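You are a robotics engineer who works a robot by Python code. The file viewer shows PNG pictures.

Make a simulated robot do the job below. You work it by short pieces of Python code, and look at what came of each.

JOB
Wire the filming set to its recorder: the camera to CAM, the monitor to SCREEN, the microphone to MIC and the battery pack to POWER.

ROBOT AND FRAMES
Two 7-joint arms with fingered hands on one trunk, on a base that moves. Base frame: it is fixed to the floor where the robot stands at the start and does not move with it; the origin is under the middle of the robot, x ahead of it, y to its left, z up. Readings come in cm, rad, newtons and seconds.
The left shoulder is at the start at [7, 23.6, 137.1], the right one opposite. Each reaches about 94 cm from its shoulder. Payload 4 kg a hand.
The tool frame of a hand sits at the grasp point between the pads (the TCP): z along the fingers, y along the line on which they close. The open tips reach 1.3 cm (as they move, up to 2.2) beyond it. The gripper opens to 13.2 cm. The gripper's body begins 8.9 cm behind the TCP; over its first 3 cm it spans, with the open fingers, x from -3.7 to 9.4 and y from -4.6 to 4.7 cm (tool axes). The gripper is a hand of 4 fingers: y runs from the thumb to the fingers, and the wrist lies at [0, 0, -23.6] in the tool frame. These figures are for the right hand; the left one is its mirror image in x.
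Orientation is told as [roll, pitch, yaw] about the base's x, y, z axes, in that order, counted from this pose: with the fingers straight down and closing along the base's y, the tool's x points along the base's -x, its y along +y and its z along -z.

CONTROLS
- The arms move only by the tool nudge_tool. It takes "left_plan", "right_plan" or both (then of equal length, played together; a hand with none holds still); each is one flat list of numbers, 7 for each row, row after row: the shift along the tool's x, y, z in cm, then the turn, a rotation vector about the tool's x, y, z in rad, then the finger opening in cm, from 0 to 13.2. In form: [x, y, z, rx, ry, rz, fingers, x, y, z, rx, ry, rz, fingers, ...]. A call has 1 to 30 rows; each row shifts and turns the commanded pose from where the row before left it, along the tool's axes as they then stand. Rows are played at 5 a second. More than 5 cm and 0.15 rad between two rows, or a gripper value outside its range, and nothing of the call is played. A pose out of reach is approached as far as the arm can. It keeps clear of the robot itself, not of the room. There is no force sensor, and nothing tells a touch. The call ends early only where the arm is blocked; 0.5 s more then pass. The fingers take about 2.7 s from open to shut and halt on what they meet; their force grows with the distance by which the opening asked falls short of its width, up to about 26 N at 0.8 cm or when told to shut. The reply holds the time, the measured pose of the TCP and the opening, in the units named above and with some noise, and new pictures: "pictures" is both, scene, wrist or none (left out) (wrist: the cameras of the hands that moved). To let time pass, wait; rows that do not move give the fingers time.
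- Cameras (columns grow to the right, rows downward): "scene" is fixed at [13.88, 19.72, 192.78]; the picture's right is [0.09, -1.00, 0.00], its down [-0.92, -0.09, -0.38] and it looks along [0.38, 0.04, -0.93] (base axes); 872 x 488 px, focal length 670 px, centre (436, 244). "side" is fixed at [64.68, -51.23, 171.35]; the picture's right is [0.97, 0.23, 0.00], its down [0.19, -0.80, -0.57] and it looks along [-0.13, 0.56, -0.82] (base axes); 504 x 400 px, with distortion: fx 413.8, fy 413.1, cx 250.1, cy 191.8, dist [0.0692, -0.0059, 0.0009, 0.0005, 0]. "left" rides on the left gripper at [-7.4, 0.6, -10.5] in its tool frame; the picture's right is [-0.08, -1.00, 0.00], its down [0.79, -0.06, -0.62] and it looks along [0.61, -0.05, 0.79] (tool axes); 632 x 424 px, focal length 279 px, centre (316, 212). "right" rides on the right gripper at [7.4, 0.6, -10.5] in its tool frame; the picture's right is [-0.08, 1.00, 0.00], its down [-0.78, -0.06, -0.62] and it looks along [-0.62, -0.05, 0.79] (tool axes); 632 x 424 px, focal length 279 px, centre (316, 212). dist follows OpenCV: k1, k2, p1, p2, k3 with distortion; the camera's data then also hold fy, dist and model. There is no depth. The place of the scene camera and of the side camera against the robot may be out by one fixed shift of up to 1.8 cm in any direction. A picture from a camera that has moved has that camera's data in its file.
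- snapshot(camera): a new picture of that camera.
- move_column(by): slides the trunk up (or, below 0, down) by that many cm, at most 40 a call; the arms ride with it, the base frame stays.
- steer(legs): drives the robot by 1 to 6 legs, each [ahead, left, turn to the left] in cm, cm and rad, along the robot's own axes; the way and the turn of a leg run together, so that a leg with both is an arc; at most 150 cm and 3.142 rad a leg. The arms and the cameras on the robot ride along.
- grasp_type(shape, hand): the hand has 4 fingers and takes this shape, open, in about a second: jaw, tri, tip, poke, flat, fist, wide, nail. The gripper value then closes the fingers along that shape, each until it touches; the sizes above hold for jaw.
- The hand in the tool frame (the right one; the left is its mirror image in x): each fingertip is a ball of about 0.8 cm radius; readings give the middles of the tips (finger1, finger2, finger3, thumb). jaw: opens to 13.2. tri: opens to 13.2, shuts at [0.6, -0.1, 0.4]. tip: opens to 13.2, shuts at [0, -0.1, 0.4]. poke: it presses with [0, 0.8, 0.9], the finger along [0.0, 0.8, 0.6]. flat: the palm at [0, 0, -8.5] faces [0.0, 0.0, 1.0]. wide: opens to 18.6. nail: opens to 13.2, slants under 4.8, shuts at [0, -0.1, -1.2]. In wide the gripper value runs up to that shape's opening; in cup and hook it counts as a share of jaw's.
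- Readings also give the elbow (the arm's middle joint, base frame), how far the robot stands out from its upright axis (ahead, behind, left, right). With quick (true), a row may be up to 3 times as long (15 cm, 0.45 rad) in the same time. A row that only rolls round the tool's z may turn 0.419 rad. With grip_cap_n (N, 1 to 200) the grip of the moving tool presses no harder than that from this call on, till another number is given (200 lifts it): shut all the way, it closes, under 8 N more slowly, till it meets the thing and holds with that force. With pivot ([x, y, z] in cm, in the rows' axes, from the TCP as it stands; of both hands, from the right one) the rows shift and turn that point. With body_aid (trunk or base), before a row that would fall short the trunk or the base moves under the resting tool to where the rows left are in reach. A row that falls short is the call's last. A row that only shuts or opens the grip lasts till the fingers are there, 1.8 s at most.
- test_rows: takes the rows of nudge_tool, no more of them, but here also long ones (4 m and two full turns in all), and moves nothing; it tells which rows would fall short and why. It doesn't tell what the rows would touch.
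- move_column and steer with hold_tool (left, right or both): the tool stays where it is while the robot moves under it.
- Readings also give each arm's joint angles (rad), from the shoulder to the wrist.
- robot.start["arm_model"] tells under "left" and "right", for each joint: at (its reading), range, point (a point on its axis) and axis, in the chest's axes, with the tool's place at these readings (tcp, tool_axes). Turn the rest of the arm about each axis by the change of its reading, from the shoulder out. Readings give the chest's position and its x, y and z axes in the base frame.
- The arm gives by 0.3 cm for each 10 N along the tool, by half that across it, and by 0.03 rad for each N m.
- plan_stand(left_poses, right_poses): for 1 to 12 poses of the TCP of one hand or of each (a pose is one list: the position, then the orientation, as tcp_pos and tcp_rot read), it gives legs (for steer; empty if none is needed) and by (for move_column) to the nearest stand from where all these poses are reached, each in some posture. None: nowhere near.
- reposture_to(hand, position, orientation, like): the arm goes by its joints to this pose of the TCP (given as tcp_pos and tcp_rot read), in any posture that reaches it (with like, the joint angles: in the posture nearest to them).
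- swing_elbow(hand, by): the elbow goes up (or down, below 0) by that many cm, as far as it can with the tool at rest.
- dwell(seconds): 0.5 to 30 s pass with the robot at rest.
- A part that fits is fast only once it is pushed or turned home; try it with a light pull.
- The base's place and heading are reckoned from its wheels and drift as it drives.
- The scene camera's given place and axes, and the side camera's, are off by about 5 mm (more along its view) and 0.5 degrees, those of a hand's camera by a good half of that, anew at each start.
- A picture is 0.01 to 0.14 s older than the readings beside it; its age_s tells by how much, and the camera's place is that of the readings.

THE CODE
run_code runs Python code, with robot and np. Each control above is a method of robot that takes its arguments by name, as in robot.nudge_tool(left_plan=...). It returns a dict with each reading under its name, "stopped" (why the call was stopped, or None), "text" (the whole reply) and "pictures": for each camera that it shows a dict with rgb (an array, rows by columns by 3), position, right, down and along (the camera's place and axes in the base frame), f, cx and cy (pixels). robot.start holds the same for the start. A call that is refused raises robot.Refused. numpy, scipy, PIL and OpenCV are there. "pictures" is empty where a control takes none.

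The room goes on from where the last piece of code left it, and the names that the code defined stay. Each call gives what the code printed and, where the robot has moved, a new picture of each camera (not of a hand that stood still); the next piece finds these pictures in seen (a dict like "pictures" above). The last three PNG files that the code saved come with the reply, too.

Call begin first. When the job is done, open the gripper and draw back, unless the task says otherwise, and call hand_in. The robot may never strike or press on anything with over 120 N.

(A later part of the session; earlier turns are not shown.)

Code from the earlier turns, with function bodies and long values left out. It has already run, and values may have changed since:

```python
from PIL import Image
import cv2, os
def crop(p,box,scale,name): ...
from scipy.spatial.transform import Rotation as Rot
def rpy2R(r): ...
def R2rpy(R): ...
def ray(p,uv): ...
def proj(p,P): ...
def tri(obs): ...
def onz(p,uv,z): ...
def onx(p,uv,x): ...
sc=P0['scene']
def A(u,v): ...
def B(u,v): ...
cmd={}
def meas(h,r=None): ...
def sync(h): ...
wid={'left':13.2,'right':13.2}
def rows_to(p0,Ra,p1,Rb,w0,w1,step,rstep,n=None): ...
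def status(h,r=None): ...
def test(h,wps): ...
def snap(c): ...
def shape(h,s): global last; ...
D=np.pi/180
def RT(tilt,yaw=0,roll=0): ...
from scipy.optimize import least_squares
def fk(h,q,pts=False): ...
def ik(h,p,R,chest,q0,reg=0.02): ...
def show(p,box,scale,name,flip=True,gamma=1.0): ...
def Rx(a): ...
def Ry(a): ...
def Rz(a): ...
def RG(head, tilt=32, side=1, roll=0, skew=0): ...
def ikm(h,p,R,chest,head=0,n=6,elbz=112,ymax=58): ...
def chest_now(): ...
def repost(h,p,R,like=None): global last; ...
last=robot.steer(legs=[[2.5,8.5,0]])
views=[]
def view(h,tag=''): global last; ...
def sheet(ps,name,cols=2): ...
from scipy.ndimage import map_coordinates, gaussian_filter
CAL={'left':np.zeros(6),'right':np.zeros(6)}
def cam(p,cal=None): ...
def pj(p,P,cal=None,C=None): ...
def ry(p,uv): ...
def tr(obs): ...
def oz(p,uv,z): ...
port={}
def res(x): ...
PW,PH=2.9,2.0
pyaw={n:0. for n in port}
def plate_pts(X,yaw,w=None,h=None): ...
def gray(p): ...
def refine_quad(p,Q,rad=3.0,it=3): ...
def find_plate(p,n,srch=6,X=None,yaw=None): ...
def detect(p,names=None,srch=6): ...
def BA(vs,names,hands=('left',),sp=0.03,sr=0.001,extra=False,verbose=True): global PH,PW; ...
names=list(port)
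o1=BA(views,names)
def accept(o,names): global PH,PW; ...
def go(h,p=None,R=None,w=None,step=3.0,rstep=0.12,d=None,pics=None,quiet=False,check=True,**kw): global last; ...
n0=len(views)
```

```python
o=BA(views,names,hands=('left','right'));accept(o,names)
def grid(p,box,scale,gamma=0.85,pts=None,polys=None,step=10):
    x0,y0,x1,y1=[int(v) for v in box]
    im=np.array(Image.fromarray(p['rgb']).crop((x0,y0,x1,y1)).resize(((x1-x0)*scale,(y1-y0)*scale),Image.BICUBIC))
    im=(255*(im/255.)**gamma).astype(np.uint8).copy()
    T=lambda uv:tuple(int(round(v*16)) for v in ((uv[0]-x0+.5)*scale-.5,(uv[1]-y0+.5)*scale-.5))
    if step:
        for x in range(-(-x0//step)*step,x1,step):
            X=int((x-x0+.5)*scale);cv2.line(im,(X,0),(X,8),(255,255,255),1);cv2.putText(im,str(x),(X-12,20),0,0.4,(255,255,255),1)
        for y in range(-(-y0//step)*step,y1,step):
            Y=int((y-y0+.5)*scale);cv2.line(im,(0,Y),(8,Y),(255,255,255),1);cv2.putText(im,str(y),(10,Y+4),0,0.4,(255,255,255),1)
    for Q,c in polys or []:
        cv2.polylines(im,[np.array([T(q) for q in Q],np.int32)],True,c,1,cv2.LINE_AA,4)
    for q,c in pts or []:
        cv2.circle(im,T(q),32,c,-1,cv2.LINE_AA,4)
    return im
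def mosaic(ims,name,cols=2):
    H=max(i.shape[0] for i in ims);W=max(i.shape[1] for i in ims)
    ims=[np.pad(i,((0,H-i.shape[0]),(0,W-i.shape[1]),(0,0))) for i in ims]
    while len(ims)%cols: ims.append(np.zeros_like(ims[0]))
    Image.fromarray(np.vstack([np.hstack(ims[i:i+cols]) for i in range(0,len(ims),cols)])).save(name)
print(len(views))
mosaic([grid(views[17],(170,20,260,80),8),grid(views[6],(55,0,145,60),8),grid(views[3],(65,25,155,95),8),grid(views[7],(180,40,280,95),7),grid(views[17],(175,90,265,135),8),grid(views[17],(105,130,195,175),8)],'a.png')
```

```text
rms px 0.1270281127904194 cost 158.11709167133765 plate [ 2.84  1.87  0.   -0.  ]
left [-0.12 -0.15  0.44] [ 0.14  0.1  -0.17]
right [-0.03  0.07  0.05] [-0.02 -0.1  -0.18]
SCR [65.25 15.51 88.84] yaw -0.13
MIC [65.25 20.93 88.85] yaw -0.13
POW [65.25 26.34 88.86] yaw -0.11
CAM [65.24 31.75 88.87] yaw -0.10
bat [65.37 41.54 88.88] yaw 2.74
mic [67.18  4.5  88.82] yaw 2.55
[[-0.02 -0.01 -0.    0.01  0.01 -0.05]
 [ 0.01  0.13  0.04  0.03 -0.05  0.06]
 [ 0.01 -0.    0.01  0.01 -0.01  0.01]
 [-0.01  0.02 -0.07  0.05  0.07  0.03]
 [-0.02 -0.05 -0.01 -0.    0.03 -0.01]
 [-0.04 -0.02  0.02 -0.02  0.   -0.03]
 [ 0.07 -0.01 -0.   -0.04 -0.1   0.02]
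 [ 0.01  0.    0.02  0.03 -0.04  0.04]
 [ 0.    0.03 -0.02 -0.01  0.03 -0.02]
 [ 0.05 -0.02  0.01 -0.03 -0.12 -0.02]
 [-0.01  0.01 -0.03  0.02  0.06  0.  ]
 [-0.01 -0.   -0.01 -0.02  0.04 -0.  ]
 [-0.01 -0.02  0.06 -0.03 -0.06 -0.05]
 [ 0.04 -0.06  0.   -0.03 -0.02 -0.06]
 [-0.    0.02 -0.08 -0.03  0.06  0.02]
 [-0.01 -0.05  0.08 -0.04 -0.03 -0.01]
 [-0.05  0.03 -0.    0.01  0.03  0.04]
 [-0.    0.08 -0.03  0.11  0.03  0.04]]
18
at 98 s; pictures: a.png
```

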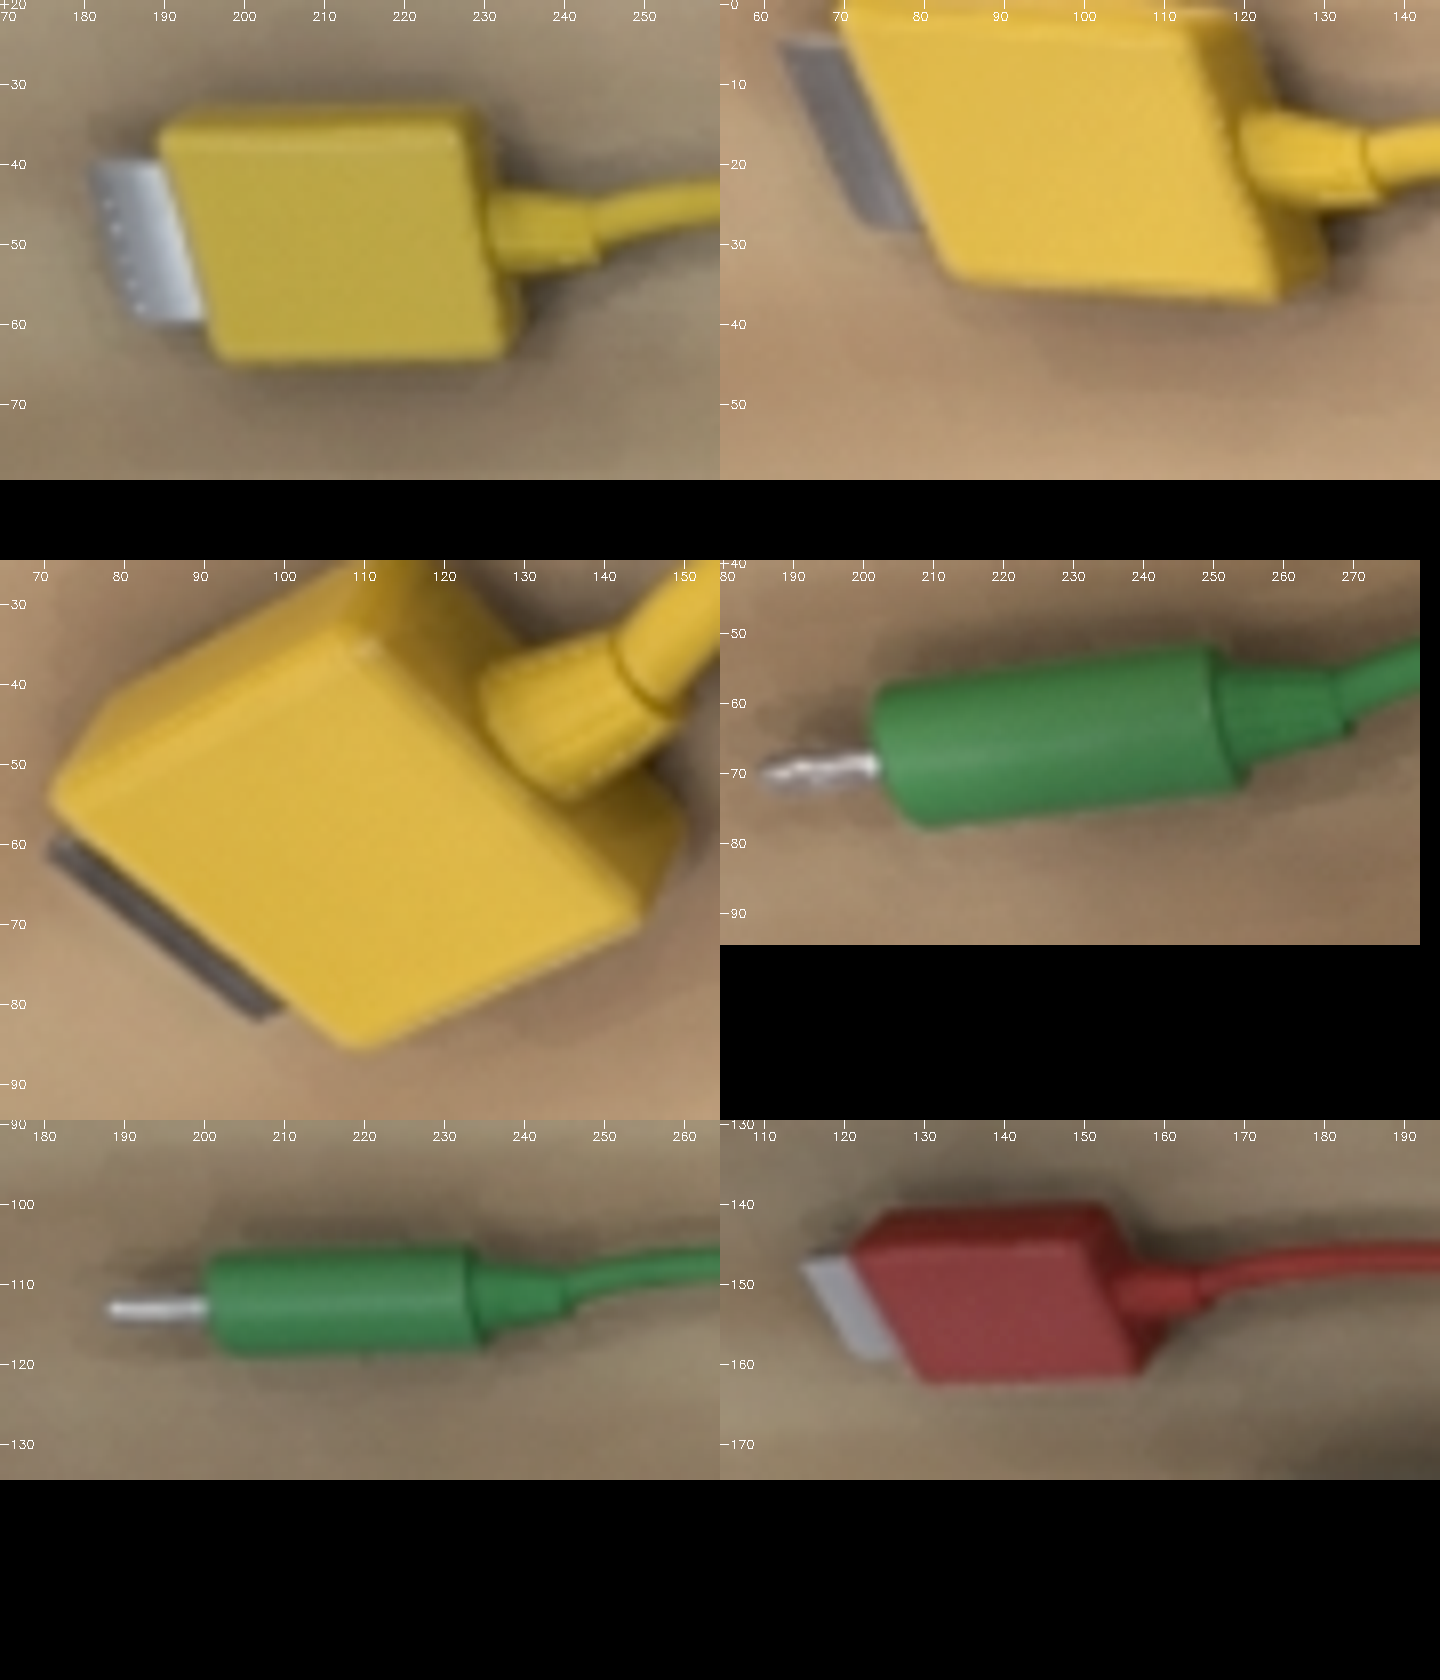

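```python
from scipy.spatial import ConvexHull
def iscol(c,col):
    c=np.asarray(c,float);R,G,B=c[...,0]+1,c[...,1]+1,c[...,2]+1
    if col=='yellow': return (B/G<0.56)&(G/R>0.62)&(R>50)
    if col=='red': return (G/R<0.58)&(B/R<0.62)&(R>45)
    if col=='green': return (G/R>1.25)&(G/B>1.15)&(G>30)
    if col=='blue': return (B/R>1.45)&(B/G>1.2)&(B>45)
# dims: L, W, T, relief length, relief r0, r1 ; pin: length, w, t
DIM={'yellow':np.array([2.7,2.1,1.1,1.0,.42,.32]),'red':np.array([2.7,2.1,1.1,1.0,.42,.32]),'green':np.array([2.8,1.1,1.1,1.0,.42,.32]),'blue':np.array([2.8,1.2,1.2,1.0,.42,.32])}
PIN={'yellow':[0.9,1.4,.45],'red':[0.9,1.4,.45],'green':[1.2,.35,.35],'blue':[1.0,.55,.55]}
flat=lambda c:c in('yellow','red')
th=np.arange(32)*2*np.pi/32
def parts(col,d):
    if flat(col):
        b=0.1;body=np.array([[x,y,z] for x in(-d[0]+b,-b) for y in(-d[1]/2+b,d[1]/2-b) for z in(-d[2]/2+b,d[2]/2-b)])
    else:
        b=0.06;r=d[1]/2-b;body=np.vstack([np.c_[np.full(32,x),r*np.cos(th),r*np.sin(th)] for x in(-d[0]+b,-b)])
    rel=np.vstack([np.c_[np.full(32,x),r*np.cos(th),r*np.sin(th)] for x,r in((-d[0],d[4]),(-d[0]-d[3],d[5]))])
    return [(body,b),(rel,0.)]
def pinpts(col):
    l,w,t=PIN[col]
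    if flat(col): return np.array([[x,y,z] for x in(0,l) for y in(-w/2,w/2) for z in(-t/2,t/2)])
    return np.vstack([np.c_[np.full(32,x),w/2*np.cos(th),w/2*np.sin(th)] for x in(0,l)])
def samples(p,col,X,Rm,d,rad,mask=None):
    out=[];o,Rc=cam(p);im=p['rgb'].astype(float);H,W=im.shape[:2]
    hulls=[]
    for pi,(P,b) in enumerate(parts(col,d)):
        Wp=X+P@Rm.T
        if ((Wp-o)@Rc[:,2]).min()<2: return []
        uv=pj(p,Wp);hv=ConvexHull(uv).vertices;c=uv[hv].mean(0);hulls.append(uv[hv].astype(np.float32))
        bp=b*p['f']/((X-o)@Rc[:,2]);acc=0.7
        for i,j in zip(hv,np.roll(hv,-1)):
            ln=np.linalg.norm(uv[j]-uv[i]);t=(uv[j]-uv[i])/ln;n=np.array([t[1],-t[0]])
            if n@(uv[i]-c)<0:n=-n
            while acc<ln:
                s=acc/ln;acc+=1.5
                q=pj(p,Wp[i]*(1-s)+Wp[j]*s)[0]+n*bp
                if not(rad+3<q[0]<W-rad-4 and rad+3<q[1]<H-rad-4): continue
                if pi==1 and cv2.pointPolygonTest(hulls[0],(float(q[0]),float(q[1])),True)>-3.5: continue
                if mask is not None and mask[int(q[1]),int(q[0])]: continue
                ds=np.arange(-rad-2.5,rad+2.51,0.25);Q=q+ds[:,None]*n
                v=np.stack([map_coordinates(im[...,k],[Q[:,1],Q[:,0]],order=1) for k in range(3)],1)
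                m=iscol(v,col);tr_=np.where(m[:-1]&~m[1:])[0];tr_=[k for k in tr_ if 9<=k<len(ds)-10 and m[k-7:k].all() and not m[k+1:k+9].any()]
                if not tr_: continue
                k=min(tr_,key=lambda k:abs(ds[k]))
                a=v[k-9:k-5].mean(0);e=v[k+6:k+10].mean(0);pr=(v[k-7:k+8]-e)@(a-e)/((a-e)@(a-e))
                off=ds[k-7]-0.125+0.25*np.clip(pr,-.1,1.1).sum()
                out.append((pi,i,j,s,n,q+n*off))
            acc-=ln
    return out
def fitplug(col,vs,X,Rm,rads=(5,3,2,1.5),free=(),prior=None,intool=None,verbose=True):
    """X,Rm: plug pose in the base frame (or in the tool frame of hand 'intool', with p['hold'] the tool's pose per view)."""
    d=DIM[col].copy();X=np.array(X,float);X0,Rm0=X.copy(),Rm.copy()
    def world(p,X,Rm):
        if intool is None: return X,Rm
        t,R=p['hold'];return t+R@X,R@Rm
    for rad in rads:
        SS=[samples(p,col,*world(p,X,Rm),d,rad,p.get('mask')) for p in vs]
        A=[(p,cam(p),np.array([s[0] for s in ss]),np.array([s[1] for s in ss]),np.array([s[2] for s in ss]),np.array([s[3] for s in ss])[:,None],np.array([s[4] for s in ss]),np.array([s[5] for s in ss])) for p,ss in zip(vs,SS) if len(ss)>3]
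        if not A: print('no edges');return X,Rm,d
        def upd(x):
            dd=d.copy();dd[list(free)]+=x[6:]
            return X+Rm@x[:3],Rm@Rot.from_rotvec(x[3:6]).as_matrix(),dd
        def f(x):
            X1,R1,dd=upd(x);pp=parts(col,dd);nb=len(pp[0][0]);P=np.vstack([pp[0][0],pp[1][0]]);r=[]
            for p,C,pi,i,j,s,n,q in A:
                Xw,Rw=world(p,X1,R1);Wp=Xw+(P[i+pi*nb]*(1-s)+P[j+pi*nb]*s)@Rw.T
                bp=np.where(pi==0,pp[0][1],0)*p['f']/((Wp-C[0])@C[1][:,2])
                r.append((((pj(p,Wp,C=C)-q)*n).sum(1)+bp)/0.3)
            f.n=sum(map(len,r))
            r.append(np.r_[x[3]*(0.1 if flat(col) else 1000),x[:3]*0.1,x[4:6]*0.5,x[6:]*1])
            if prior: r.append(prior(X1,R1))
            return np.concatenate(r)
        s=least_squares(f,np.zeros(6+len(free)),loss='cauchy',f_scale=1.5 if rad<=3 else 5)
        X,Rm,d=upd(s.x)
    r=s.fun[:f.n]*0.3
    if verbose:
        try:
            C=np.linalg.inv(s.jac.T@s.jac);sd=np.sqrt(np.diag(C))
        except Exception: sd=np.zeros(6)
        print(col,'X',X,'ypr',Rot.from_matrix(Rm).as_euler('ZYX')/D,'n',[len(a) for a in SS],'med|r| %.2f'%np.median(abs(r)),'sd',sd[:3],sd[3:6]/D,('dims',d) if free else '')
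    for p,ss in zip(vs,SS): p['ss']=ss
    return X,Rm,d
def overlay(p,col,X,Rm,scale=6,half=50,extra=None,dots=False):
    pol=[]
    for P in [a for a,b in parts(col,DIM[col]+np.array([0,0,0,0,0,0]))]+[pinpts(col)]:
        uv=pj(p,X+P@Rm.T);pol.append((uv[ConvexHull(uv).vertices],(0,255,255)))
    c=pj(p,X-Rm[:,0]*1.0)[0]
    pts=[(s[5],(255,0,255)) for s in p.get('ss',[])] if dots else []
    return grid(p,(c[0]-half,c[1]-half*0.8,c[0]+half,c[1]+half*0.8),scale,polys=pol+(extra or []),pts=pts)
X,_=tr([(views[17],(192,50)),(views[3],(89,68))]);print(X)
plug={}
vs=[views[i] for i in (3,6,10,12,15,17)]
Xy,Ry_,dy=fitplug('yellow',vs,(54.2,6.6,85.3),Rz(-90),rads=(9,6,4,2,1.5),free=(0,1,2,3,4,5))
mosaic([overlay(p,'yellow',Xy,Ry_,4,55,dots=True) for p in vs],'a.png',3)
vs=[views[i] for i in (2,6,7,12,13,15,17)]
Xg,Rg_,dg=fitplug('green',vs,(59.5,5.9,85.3),Rz(-90),rads=(9,6,4,2,1.5),free=(0,1,3,4,5))
mosaic([overlay(p,'green',Xg,Rg_,4,55,dots=True) for p in vs],'b.png',3)
```

```text
[54.78  6.25 85.65]
yellow X [54.68  6.76 85.74] ypr [-89.23  -2.98  -0.66] n [127, 67, 79, 71, 34, 71] med|r| 0.32 sd [0.01 0.   0.01] [0.38 0.37 0.14] ('dims', array([2.83, 2.01, 1.13, 1.56, 0.4 , 0.06]))
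green X [59.96  5.79 85.43] ypr [-87.72  -0.11   0.01] n [129, 73, 99, 62, 108, 78, 59] med|r| 0.20 sd [0.01 0.01 0.01] [0.06 0.28 0.22] ('dims', array([3.09, 1.15, 1.1 , 1.01, 0.36, 0.26]))
at 98 s; pictures: a.png, b.png
```

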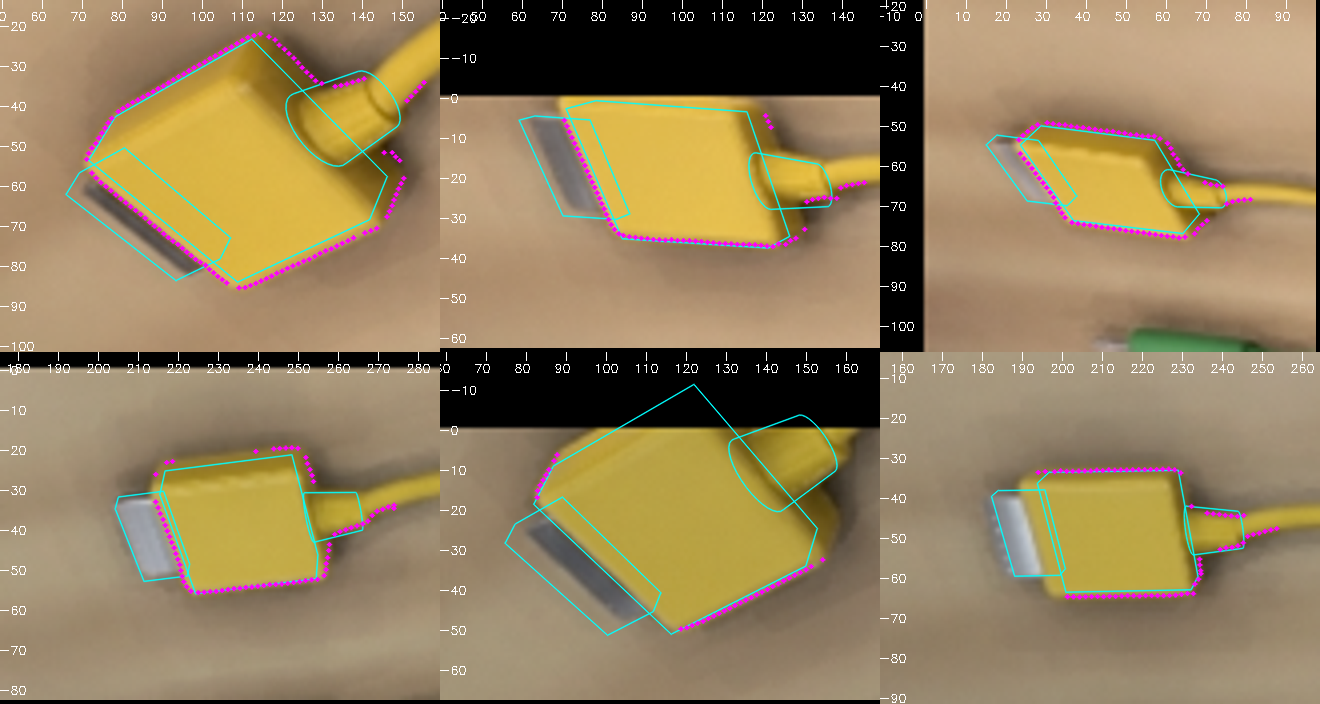

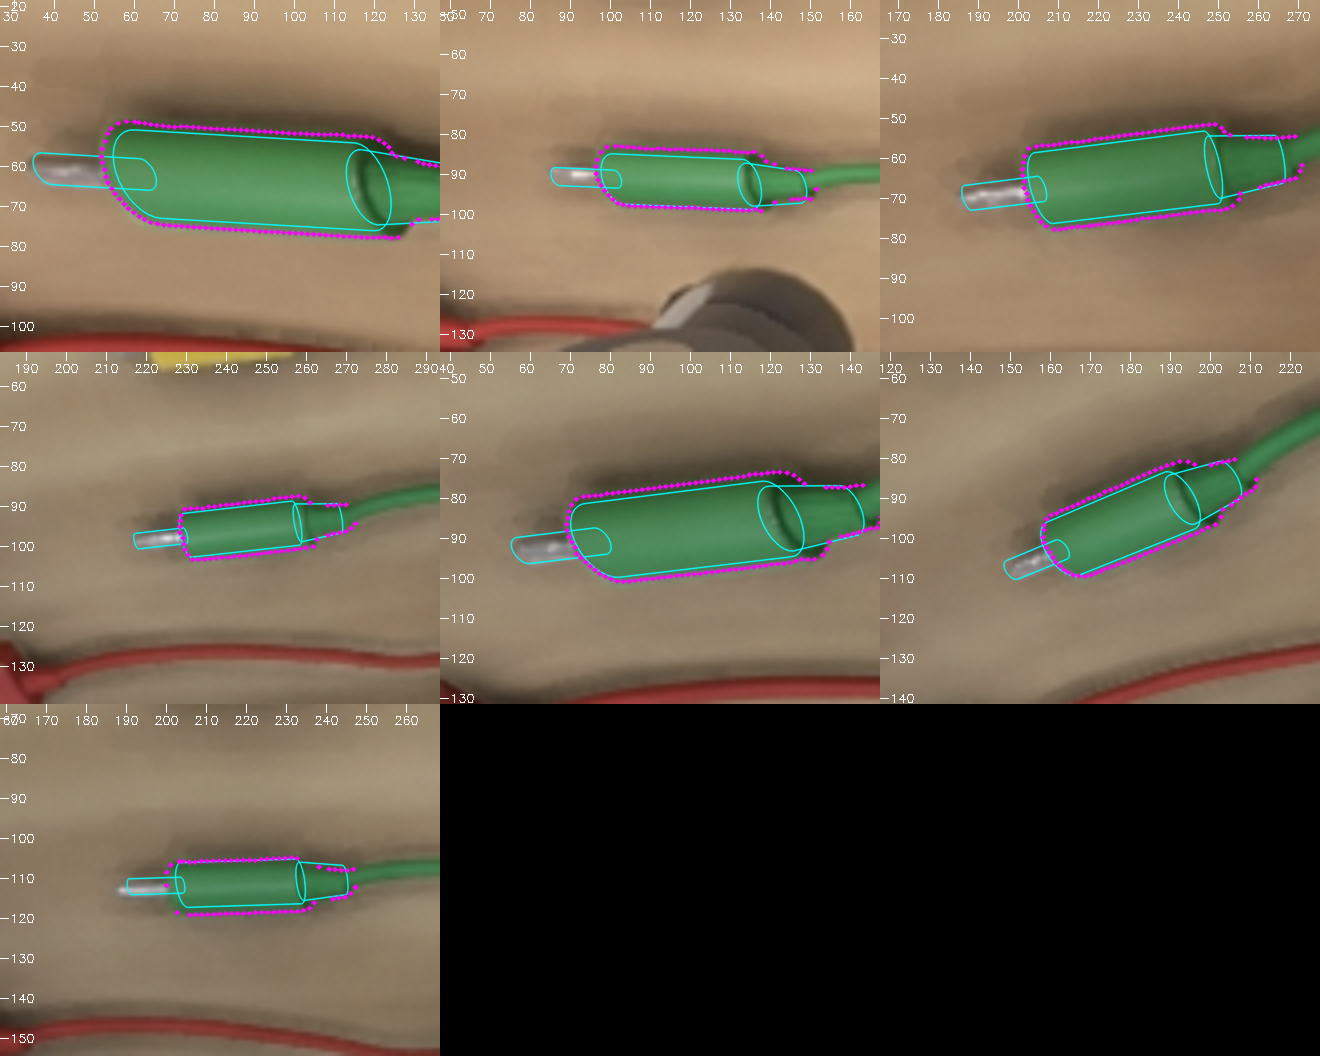

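```python
def cam(p,cal=None):
    R=np.stack([p['right'],p['down'],p['along']],1)
    u,_,vt=np.linalg.svd(R);R=u@vt
    c=CAL.get(p.get('hand'),np.zeros(6)) if cal is None else cal
    o,R=np.array(p['position'])+R@c[:3],R@Rot.from_rotvec(c[3:6]).as_matrix()
    if cal is None and 'dv' in p: o,R=o+p['dv'][:3],Rot.from_rotvec(p['dv'][3:]).as_matrix()@R
    return o,R
def lock(p,names=None,sp=0.04,sr=0.001,srch=5,verbose=False):
    p.pop('dv',None);detect(p,names,srch)
    if not p['pl']:
        if verbose: print('no plates')
        return
    o,R=cam(p)
    def f(d):
        C=(o+d[:3],Rot.from_rotvec(d[3:]).as_matrix()@R)
        return np.concatenate([(pj(p,plate_pts(port[n],pyaw[n]),C=C)-Q).ravel()/0.2 for n,Q in p['pl'].items()]+[d[:3]/sp,d[3:]/sr])
    s=least_squares(f,np.zeros(6),loss='soft_l1',f_scale=2);p['dv']=s.x
    if verbose: print(p['hand'],list(p['pl']),'dv',s.x[:3],s.x[3:]/D,'rms %.2f'%(np.std(s.fun[:-6])*.2))
for p in views: lock(p)
for c in DIM: DIM[c][3:]=[1.0,.36,.26]
DIM['green'][:3]=[3.05,1.13,1.13]
vs=[views[i] for i in (3,6,10,12,15,17)]
Xy,Ry_,dy=fitplug('yellow',vs,(54.6,6.6,85.5),Rz(-88),rads=(5,4,3,2,1.5,1.5),free=(0,1,2))
DIM['yellow']=dy;DIM['red']=dy.copy()
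mosaic([overlay(p,'yellow',Xy,Ry_,4,55,dots=True) for p in vs],'a.png',3)
vs=[views[i] for i in (2,6,7,12,13,15,17)]
Xg,Rg_,dg=fitplug('green',vs,Xg,Rg_,rads=(3,2,1.5),free=(0,1,3,4,5))
vs=[views[i] for i in (6,12,13,15,17)]
Xr,Rr_,dr=fitplug('red',vs,(64.2,-3.1,85.45),Rz(-88),rads=(6,4,3,2,1.5,1.5),free=(0,1,2))
ims=[overlay(p,'red',Xr,Rr_,5,40,dots=True) for p in vs]
vs=[views[i] for i in (0,4,6,9,11,16)]
Xr2,Rr2_,dr=fitplug('red',vs,(62,49,85.45),Rz(92),rads=(6,4,3,2,1.5,1.5),free=(0,1,2))
ims+=[overlay(p,'red',Xr2,Rr2_,5,40,dots=True) for p in vs]
mosaic(ims,'b.png',4)
```

```text
yellow X [54.74  6.61 85.49] ypr [-88.93  -1.13  -0.88] n [126, 70, 78, 88, 84, 92] med|r| 0.15 sd [0.01 0.   0.01] [0.27 0.29 0.11] ('dims', array([2.93, 2.09, 1.11, 1.  , 0.36, 0.26]))
green X [60.02  5.76 85.41] ypr [-87.89  -0.36   0.02] n [132, 76, 100, 61, 108, 78, 66] med|r| 0.12 sd [0.01 0.01 0.01] [0.06 0.22 0.16] ('dims', array([3.03, 1.15, 1.13, 1.03, 0.38, 0.26]))
red X [64.22 -3.05 85.45] ypr [-87.99  -1.28  -0.36] n [82, 62, 84, 66, 68] med|r| 0.13 sd [0.01 0.01 0.01] [0.47 0.34 0.28] ('dims', array([2.92, 2.04, 1.09, 1.  , 0.36, 0.26]))
red X [61.73 48.92 85.47] ypr [93.25 -0.39  0.06] n [68, 60, 76, 63, 63, 61] med|r| 0.13 sd [0.01 0.01 0.01] [0.53 0.36 0.23] ('dims', array([2.94, 2.05, 1.08, 1.  , 0.36, 0.26]))
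at 98 s; pictures: a.png, b.png
```

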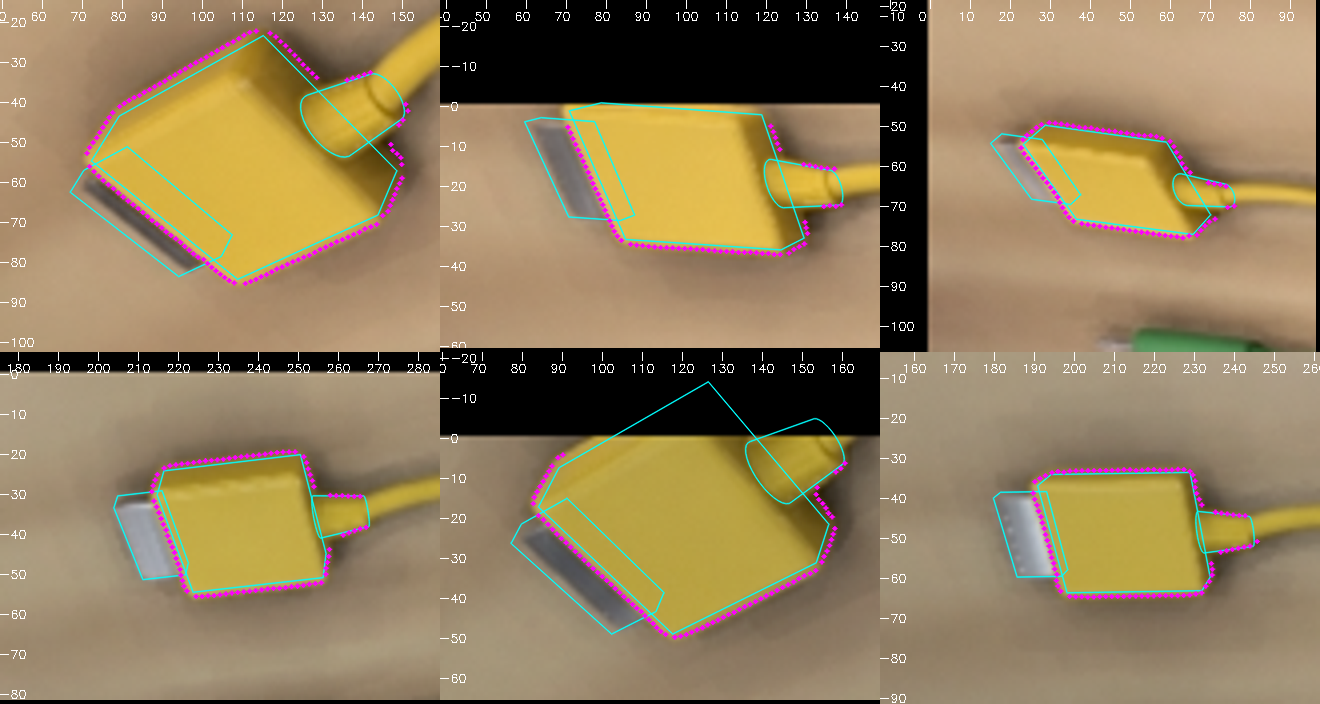

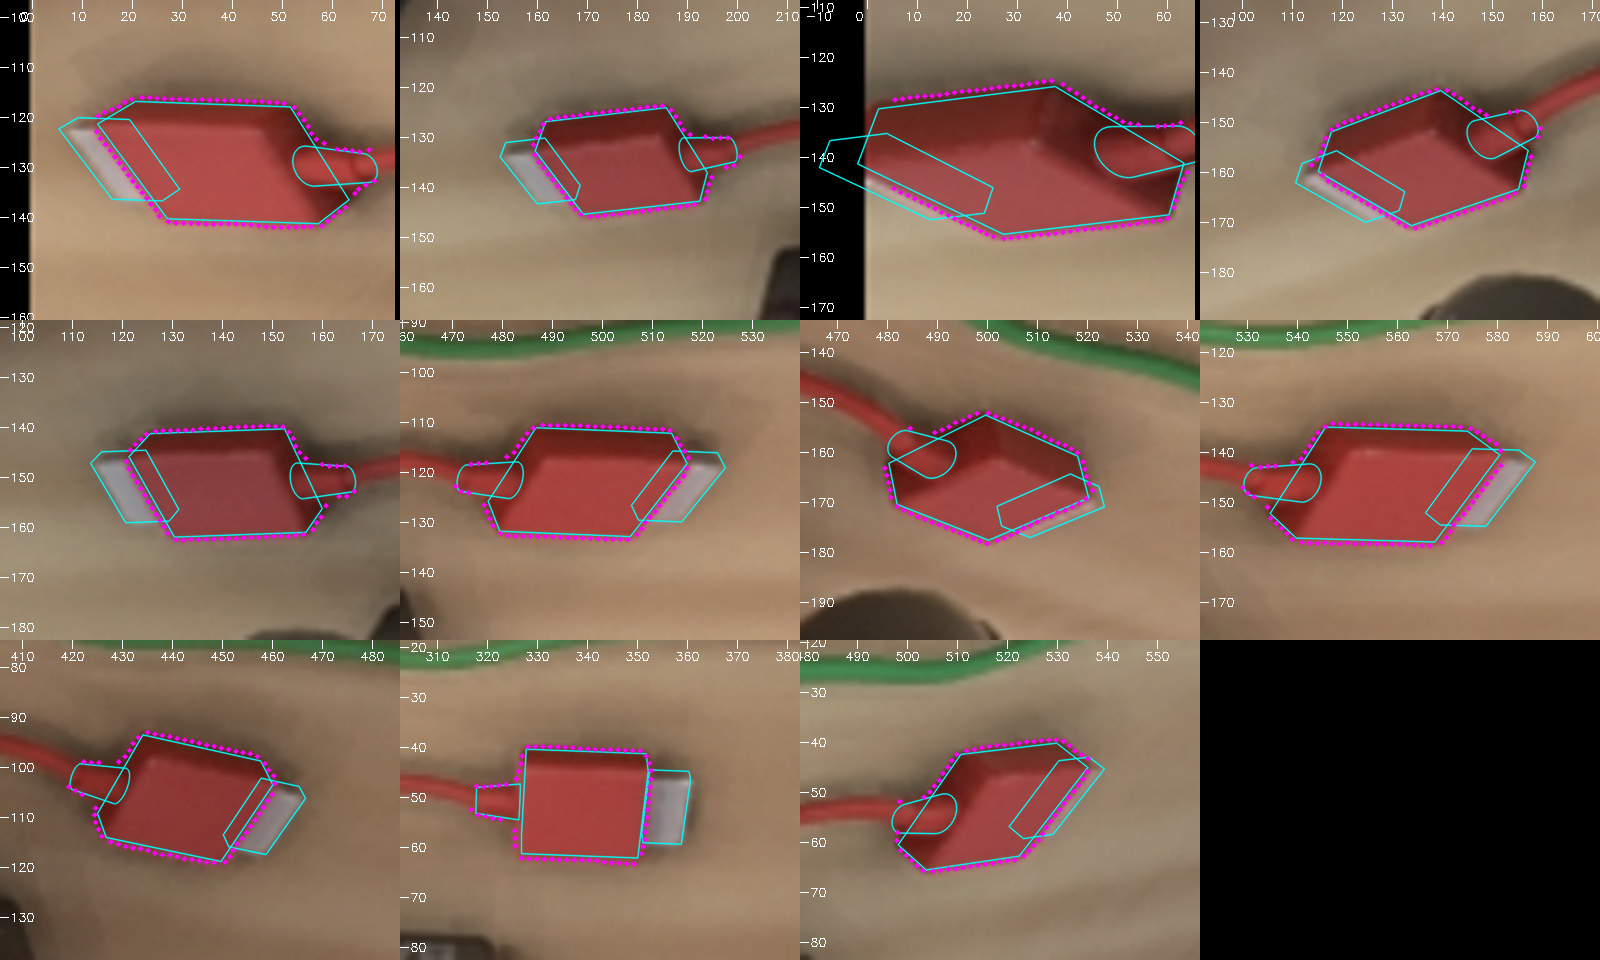

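```python
DIM['yellow'][:3]=[2.94,2.08,1.1];DIM['red'][:3]=[2.94,2.05,1.09];DIM['green']=dg.copy();PIN['yellow'][0]=PIN['red'][0]=0.85
ZT=84.88
def rect(p,n,half=(1.8,1.3),res=100):
    ys=np.arange(-half[0],half[0],1/res)[::-1];zs=np.arange(-half[1],half[1],1/res)[::-1]
    t=np.array([-np.sin(pyaw[n]),np.cos(pyaw[n]),0]);G=port[n]+ys[None,:,None]*t+zs[:,None,None]*np.array([0,0,1.])
    uv=pj(p,G.reshape(-1,3)).reshape(len(zs),len(ys),2).astype(np.float32)
    return cv2.remap(p['rgb'],uv[...,0],uv[...,1],cv2.INTER_CUBIC)
ims=[]
for n in names:
    L=[rect(p,n).astype(float) for p in views if n in p['pl'] and np.linalg.norm(cam(p)[0]-port[n])<26 and cam(p)[0][2]<104]
    m=np.mean(L,0);g=m.min(2);sub=g[70:190,70:290];t=(np.median(g[50:60,60:300])+np.percentile(sub,2))/2;yy,xx=np.where(sub<t)
    print(n,len(L),'hole w %.2f h %.2f'%((xx.max()-xx.min()+1)/100,(yy.max()-yy.min()+1)/100),'off',(xx.mean()+70-179)/100,(yy.mean()+70-129)/100)
    ims.append(np.clip(m*1.5,0,255).astype(np.uint8))
mosaic(ims,'a.png',3)
sc=seen['scene'];sd=seen['side']
print('rec top front',tr([(views[2],(205,653-424)),(views[7],(947-632,627-424))])[0])
print('mon screen TL',tri([(sc,(606,213.5)),(sd,(261.5,175))]),'TR',tri([(sc,(731,220)),(sd,(245.5,253))]))
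print('mon screen BL',tri([(sc,(590,243))  ,(views[12],(112,142))]))
print('mon base topL front',tri([(sc,(605.5,277)),(sd,(239,219))]),'topR front',tri([(sc,(680,280)),(sd,(228.5,265))]))
print('mic top',tri([(sc,(570,120)),(sd,(342,172))]))
print('cam top FR',tri([(sc,(309,290.5)),(sd,(251,70))]),'BR',tri([(sc,(315,240.5)),(sd,(281,72))]))
print('rail',oz(views[11],(472,146),ZT),oz(views[17],(262,232),ZT))
mosaic([grid(views[10],(380,0,632,180),4,step=20),grid(sc,(570,190,750,310),5,step=20)],'b.png',2)
```

```text
SCR 9 hole w 1.52 h 0.55 off -0.004380846873461337 0.023083456425406153
MIC 9 hole w 0.43 h 0.42 off -0.012937499999999887 0.023430555555555656
POW 9 hole w 0.64 h 0.63 off -0.022130932896890273 0.01865139116202954
CAM 6 hole w 1.52 h 0.56 off -0.02274653926252597 0.0220837927232634
numpy/_core/fromnumeric.py:3860: RuntimeWarning: Mean of empty slice.
  return _methods._mean(a, axis=axis, dtype=dtype,
numpy/_core/_methods.py:144: RuntimeWarning: invalid value encountered in scalar divide
  ret = ret.dtype.type(ret / rcount)
Traceback (most recent call last):
  File "code25", line 12, in <module>
    m=np.mean(L,0);g=m.min(2);sub=g[70:190,70:290];t=(np.median(g[50:60,60:300])+np.percentile(sub,2))/2;yy,xx=np.where(sub<t)
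                     ~~~~~^^^
numpy.exceptions.AxisError: axis 2 is out of bounds for array of dimension 0
at 98 s; pictures: none, as the robot has not moved
```

```python
for n in names[4:]:
    L=[rect(p,n).astype(float) for p in views if n in p['pl'] and cam(p)[0][2]<106]
    m=np.mean(L,0);g=m.min(2);sub=g[70:190,70:290];t=(np.median(g[50:60,60:300])+np.percentile(sub,2))/2;yy,xx=np.where(sub<t)
    print(n,len(L),'hole w %.2f h %.2f'%((xx.max()-xx.min()+1)/100,(yy.max()-yy.min()+1)/100),'off',(xx.mean()+70-179)/100,(yy.mean()+70-129)/100)
    ims.append(np.clip(m*1.5,0,255).astype(np.uint8))
mosaic(ims,'a.png',3)
sc=seen['scene'];sd=seen['side']
print('rec top front',tr([(views[2],(205,653-424)),(views[7],(947-632,627-424))])[0])
print('mon screen TL',tri([(sc,(606,213.5)),(sd,(261.5,175))]),'TR',tri([(sc,(731,220)),(sd,(245.5,253))]))
print('mon screen BL',tri([(sc,(590,243))  ,(views[12],(112,142))]))
print('mon base topL front',tri([(sc,(605.5,277)),(sd,(239,219))]),'topR front',tri([(sc,(680,280)),(sd,(228.5,265))]))
print('mic top',tri([(sc,(570,120)),(sd,(342,172))]))
print('cam top FR',tri([(sc,(309,290.5)),(sd,(251,70))]),'BR',tri([(sc,(315,240.5)),(sd,(281,72))]))
print('rail',oz(views[11],(472,146),ZT),oz(views[17],(262,232),ZT))
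mosaic([grid(views[10],(380,0,632,180),3,step=20),grid(sc,(570,190,750,310),4,step=20)],'b.png',2)
```

```text
bat 4 hole w 0.63 h 0.62 off -0.04326245847176097 0.02497009966777398
mic 6 hole w 0.44 h 0.43 off 0.02951903807615224 0.0200601202404809
rec top front [65.62 12.28 92.04]
mon screen TL (array([ 55.91,  -1.16, 105.25]), [array([2.6, 4.9]), array([ 3.6, -1.7])]) TR (array([ 56.76, -18.91, 105.26]), [array([2.4, 3.7]), array([ 3.2, -1.4])])
mon screen BL (array([57.03, -0.95, 93.5 ]), [array([-0.2, -0.6]), array([-1.3, -1.2])])
mon base topL front (array([51.59, -4.28, 91.38]), [array([2.1, 3.6]), array([ 2.7, -1.1])]) topR front (array([ 52.18, -15.95,  91.77]), [array([1.9, 2.8]), array([ 2.3, -1. ])])
mic top (array([ 71.65,   4.17, 104.32]), [array([2. , 5.2]), array([ 3.8, -2. ])])
cam top FR (array([43.55, 41.66, 95.45]), [array([1.8, 4.1]), array([ 2.2, -1.2])]) BR (array([51.83, 42.12, 95.82]), [array([1.2, 2.9]), array([ 1.6, -0.9])])
rail [74.06 70.25 84.88] [76.94  9.22 84.88]
at 98 s; pictures: a.png, b.png
```

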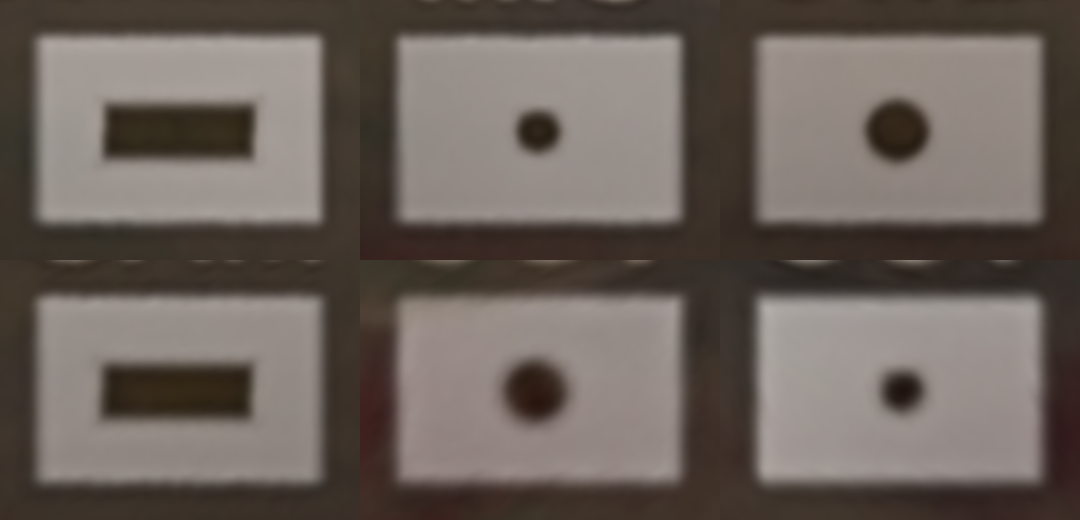

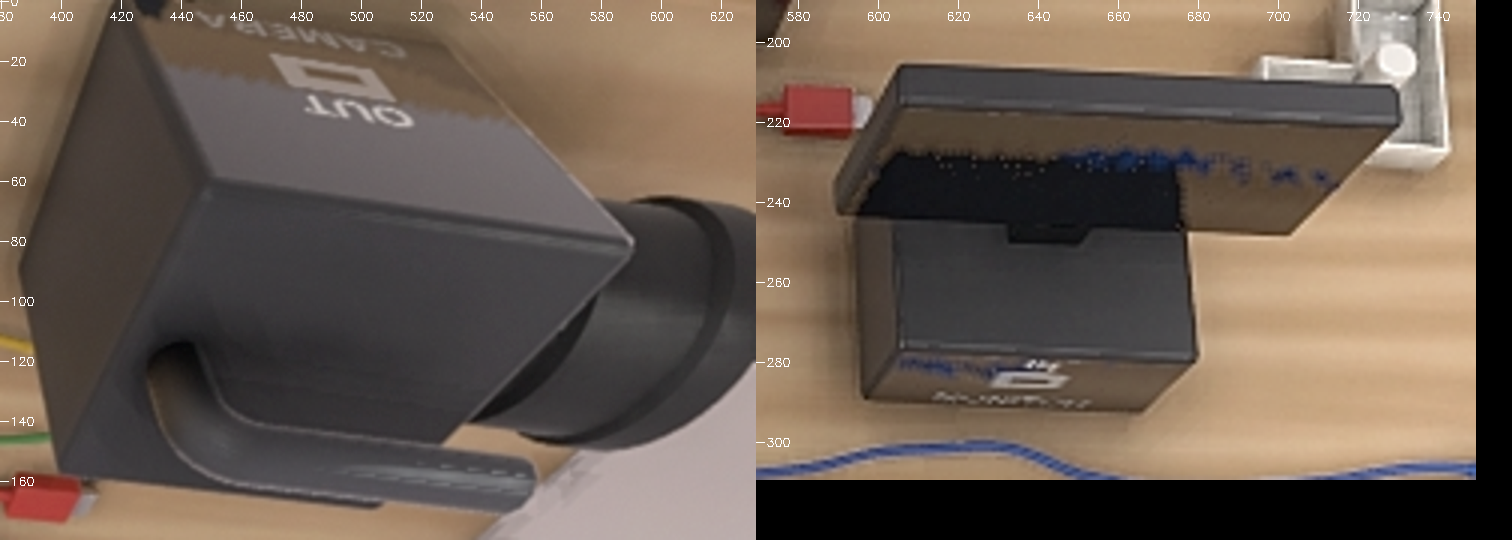

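```python
go('right',(50,8,112),RG(0,15))
go('left',(55,36,108),RG(0,25,-1))
shape('left','tip')
FV={}
for w in (3.4,2.1,1.1):
    go('left',w=w,quiet=True); FV[w]=view('left','fingers'); print(last['left_width'],last['left_fingertips'])
def toolcam(p):
    o,R=cam(p);t,Rt=p['tcp'];return Rt.T@(o-t),Rt.T@R
for p in FV.values(): print(toolcam(p)[0])
def tip_overlay(p,tips):
    t,Rt=p['tcp'];pol=[]
    for c in tips:
        P=t+Rt@np.array(c);uv=pj(p,P)[0];r=0.8*p['f']/((P-cam(p)[0])@cam(p)[1][:,2]);pol.append((uv+r*np.c_[np.cos(th),np.sin(th)],(0,255,255)))
    return pol
mosaic([grid(FV[1.1],(0,100,632,424),2,0.6,polys=tip_overlay(FV[1.1],last['left_fingertips']),step=20),grid(FV[3.4],(0,100,632,424),2,0.6,step=20)],'a.png',1)
```

```text
right t 100.1 pos [ 49.95   8.06 112.02] rot [-0.001, -0.268, 0.001] w 13.16 err [-0.05  0.06  0.02] rerr [-0.1 -0.4  0. ] elb [44.86, -18.02, 153.15] q [2.07, -0.08, -1.854, 1.941, -1.206, 0.108, 2.009]  
left t 101.4 pos [ 54.93  35.79 107.95] rot [-0.008, 0.434, 3.138] w 13.19 err [-0.07 -0.21 -0.05] rerr [ 0.4  0.1 -0. ] elb [23.34, 57.07, 137.65] q [1.607, 1.412, -1.634, 2.3, -1.265, -0.354, 0.834]  
tip 13.19 [[-2.28, 10.04, -1.1], [0.01, 7.32, 0.49], [2.35, 10.14, -1.04], [0.05, -7.62, 0.37]]
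3.42 [[-2.37, 10.28, -1.34], [-0.03, 2.54, 0.47], [2.29, 10.23, -1.3], [0.06, -2.72, 0.46]]
2.1 [[-2.37, 9.84, -0.89], [-0.02, 1.85, 0.53], [2.26, 9.96, -0.94], [0.02, -1.98, 0.39]]
1.13 [[-2.31, 10.31, -1.27], [0.04, 1.33, 0.46], [2.28, 10.27, -1.3], [0.04, -1.51, 0.22]]
[ -7.2    0.89 -10.05]
[ -7.2    0.9  -10.05]
[ -7.2    0.89 -10.05]
at 108 s; pictures: scene, right, left, side, a.png
```

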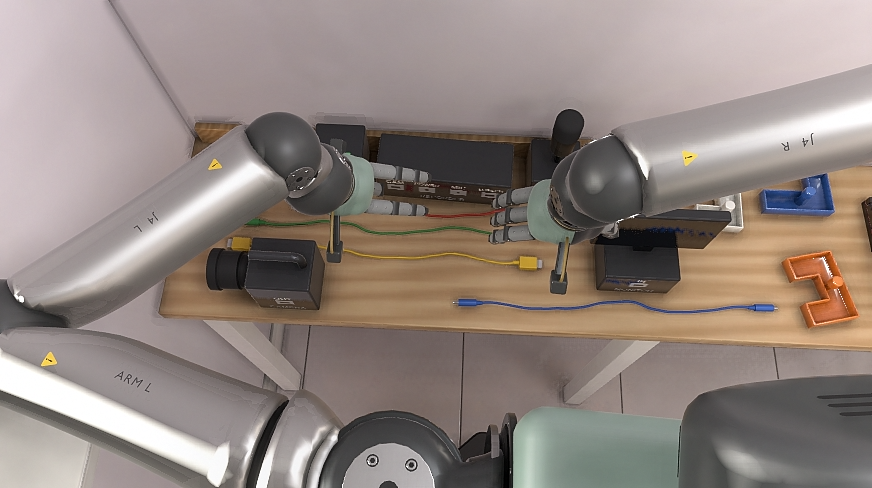

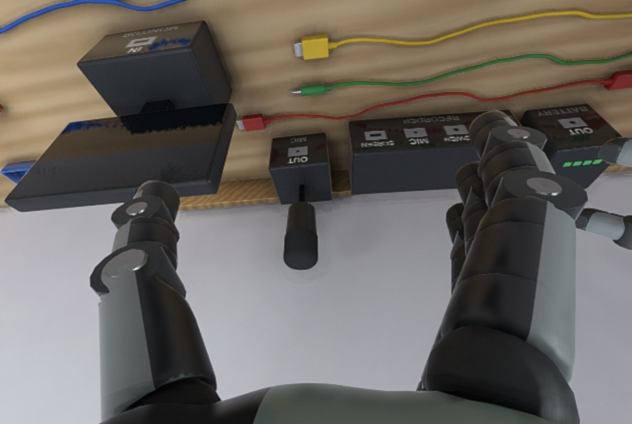

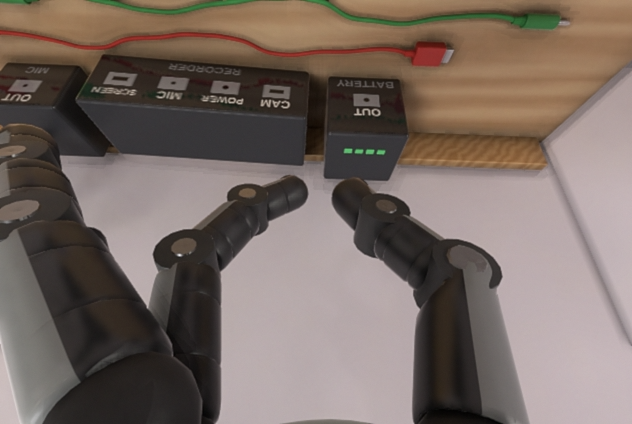

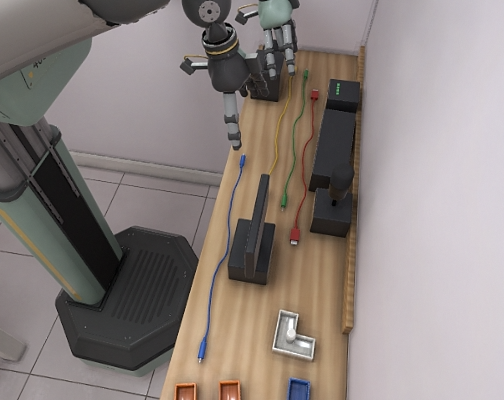

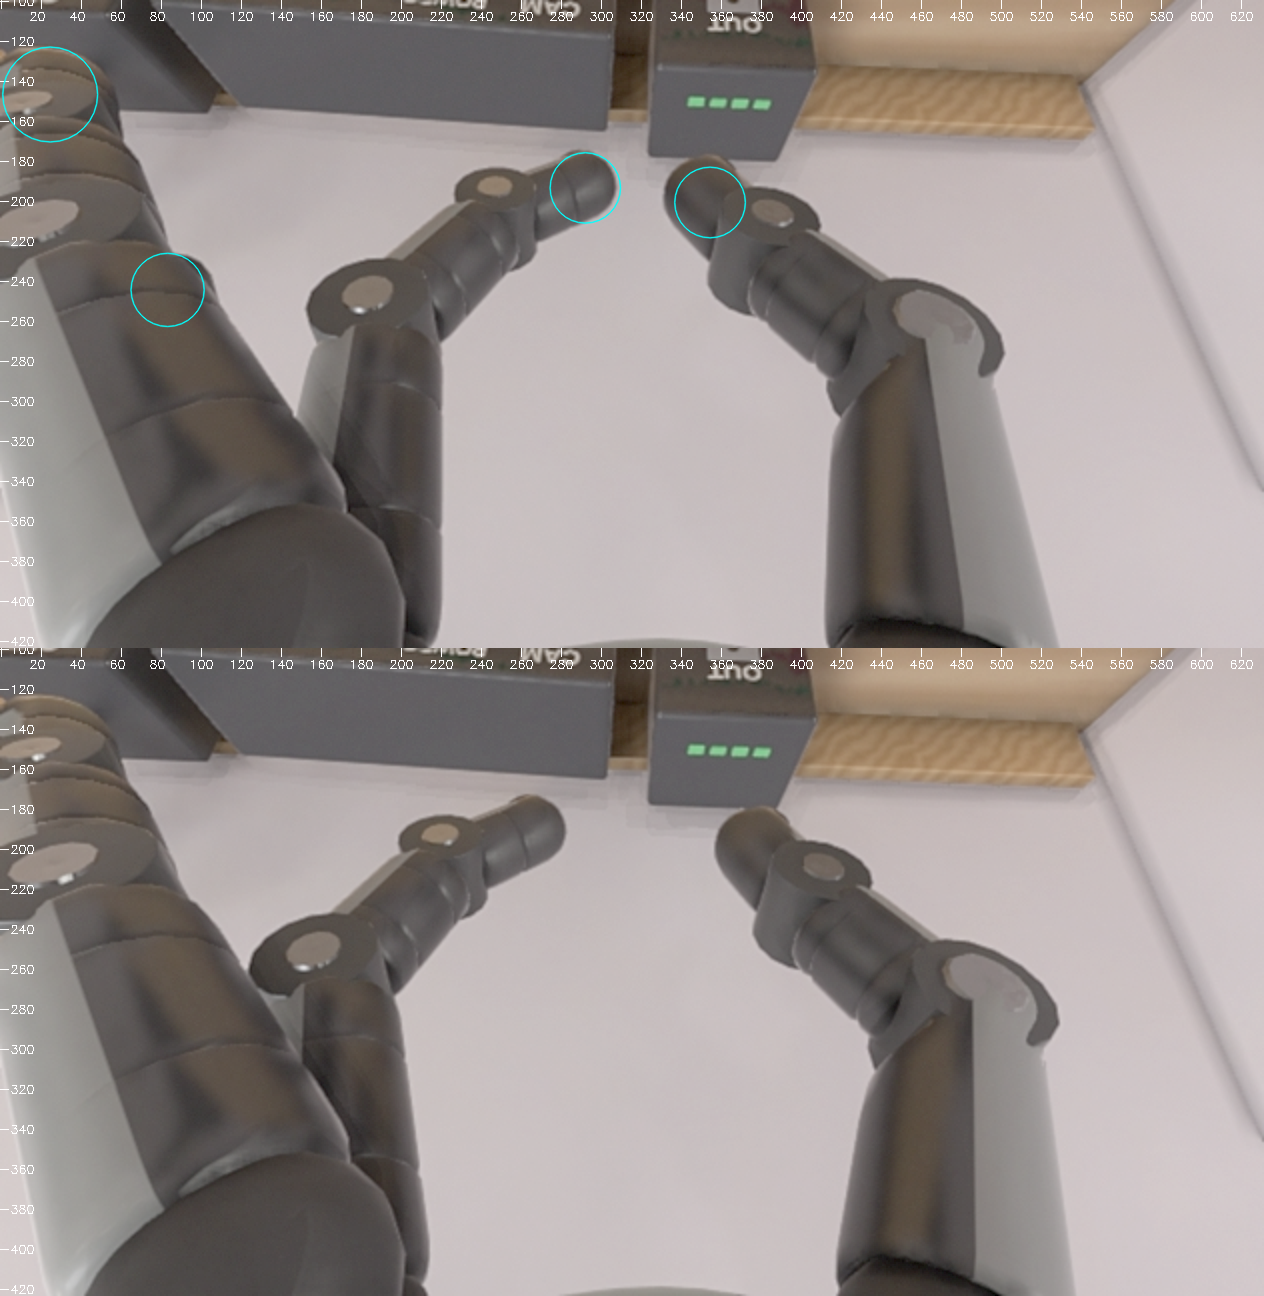

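```python
def tool_on_x(p,uv,x):
    o,d=ry(p,uv);t,Rt=p['tcp'];o=Rt.T@(o-t);d=Rt.T@d;return o+d*(x-o[0])/d[0]
for w,L in ((1.1,[((247,192),-.85),((183,246),-1.0),((386,205),-.9),((467,257),-1.1),((470,420),-0.9),((20,208),-3.3),((12,150),-3.15)]),(3.4,[((219,192),-.85),((157,251),-1.0),((410,208),-.9),((490,264),-1.1)])):
    for uv,x in L: print(w,uv,tool_on_x(FV[w],uv,x))
```

```text
1.1 (247, 192) [-0.85  3.04 -0.94]
1.1 (183, 246) [-1.    4.29 -4.17]
1.1 (386, 205) [-0.9  -2.43 -1.26]
1.1 (467, 257) [-1.1  -4.4  -4.03]
1.1 (470, 420) [-0.9  -2.68 -8.26]
1.1 (20, 208) [-3.3   6.53 -5.56]
1.1 (12, 150) [-3.15  8.84 -3.01]
3.4 (219, 192) [-0.85  4.09 -1.07]
3.4 (157, 251) [-1.    4.93 -4.42]
3.4 (410, 208) [-0.9  -3.37 -1.35]
3.4 (490, 264) [-1.1  -5.02 -4.28]
at 108 s; pictures: none, as the robot has not moved
```

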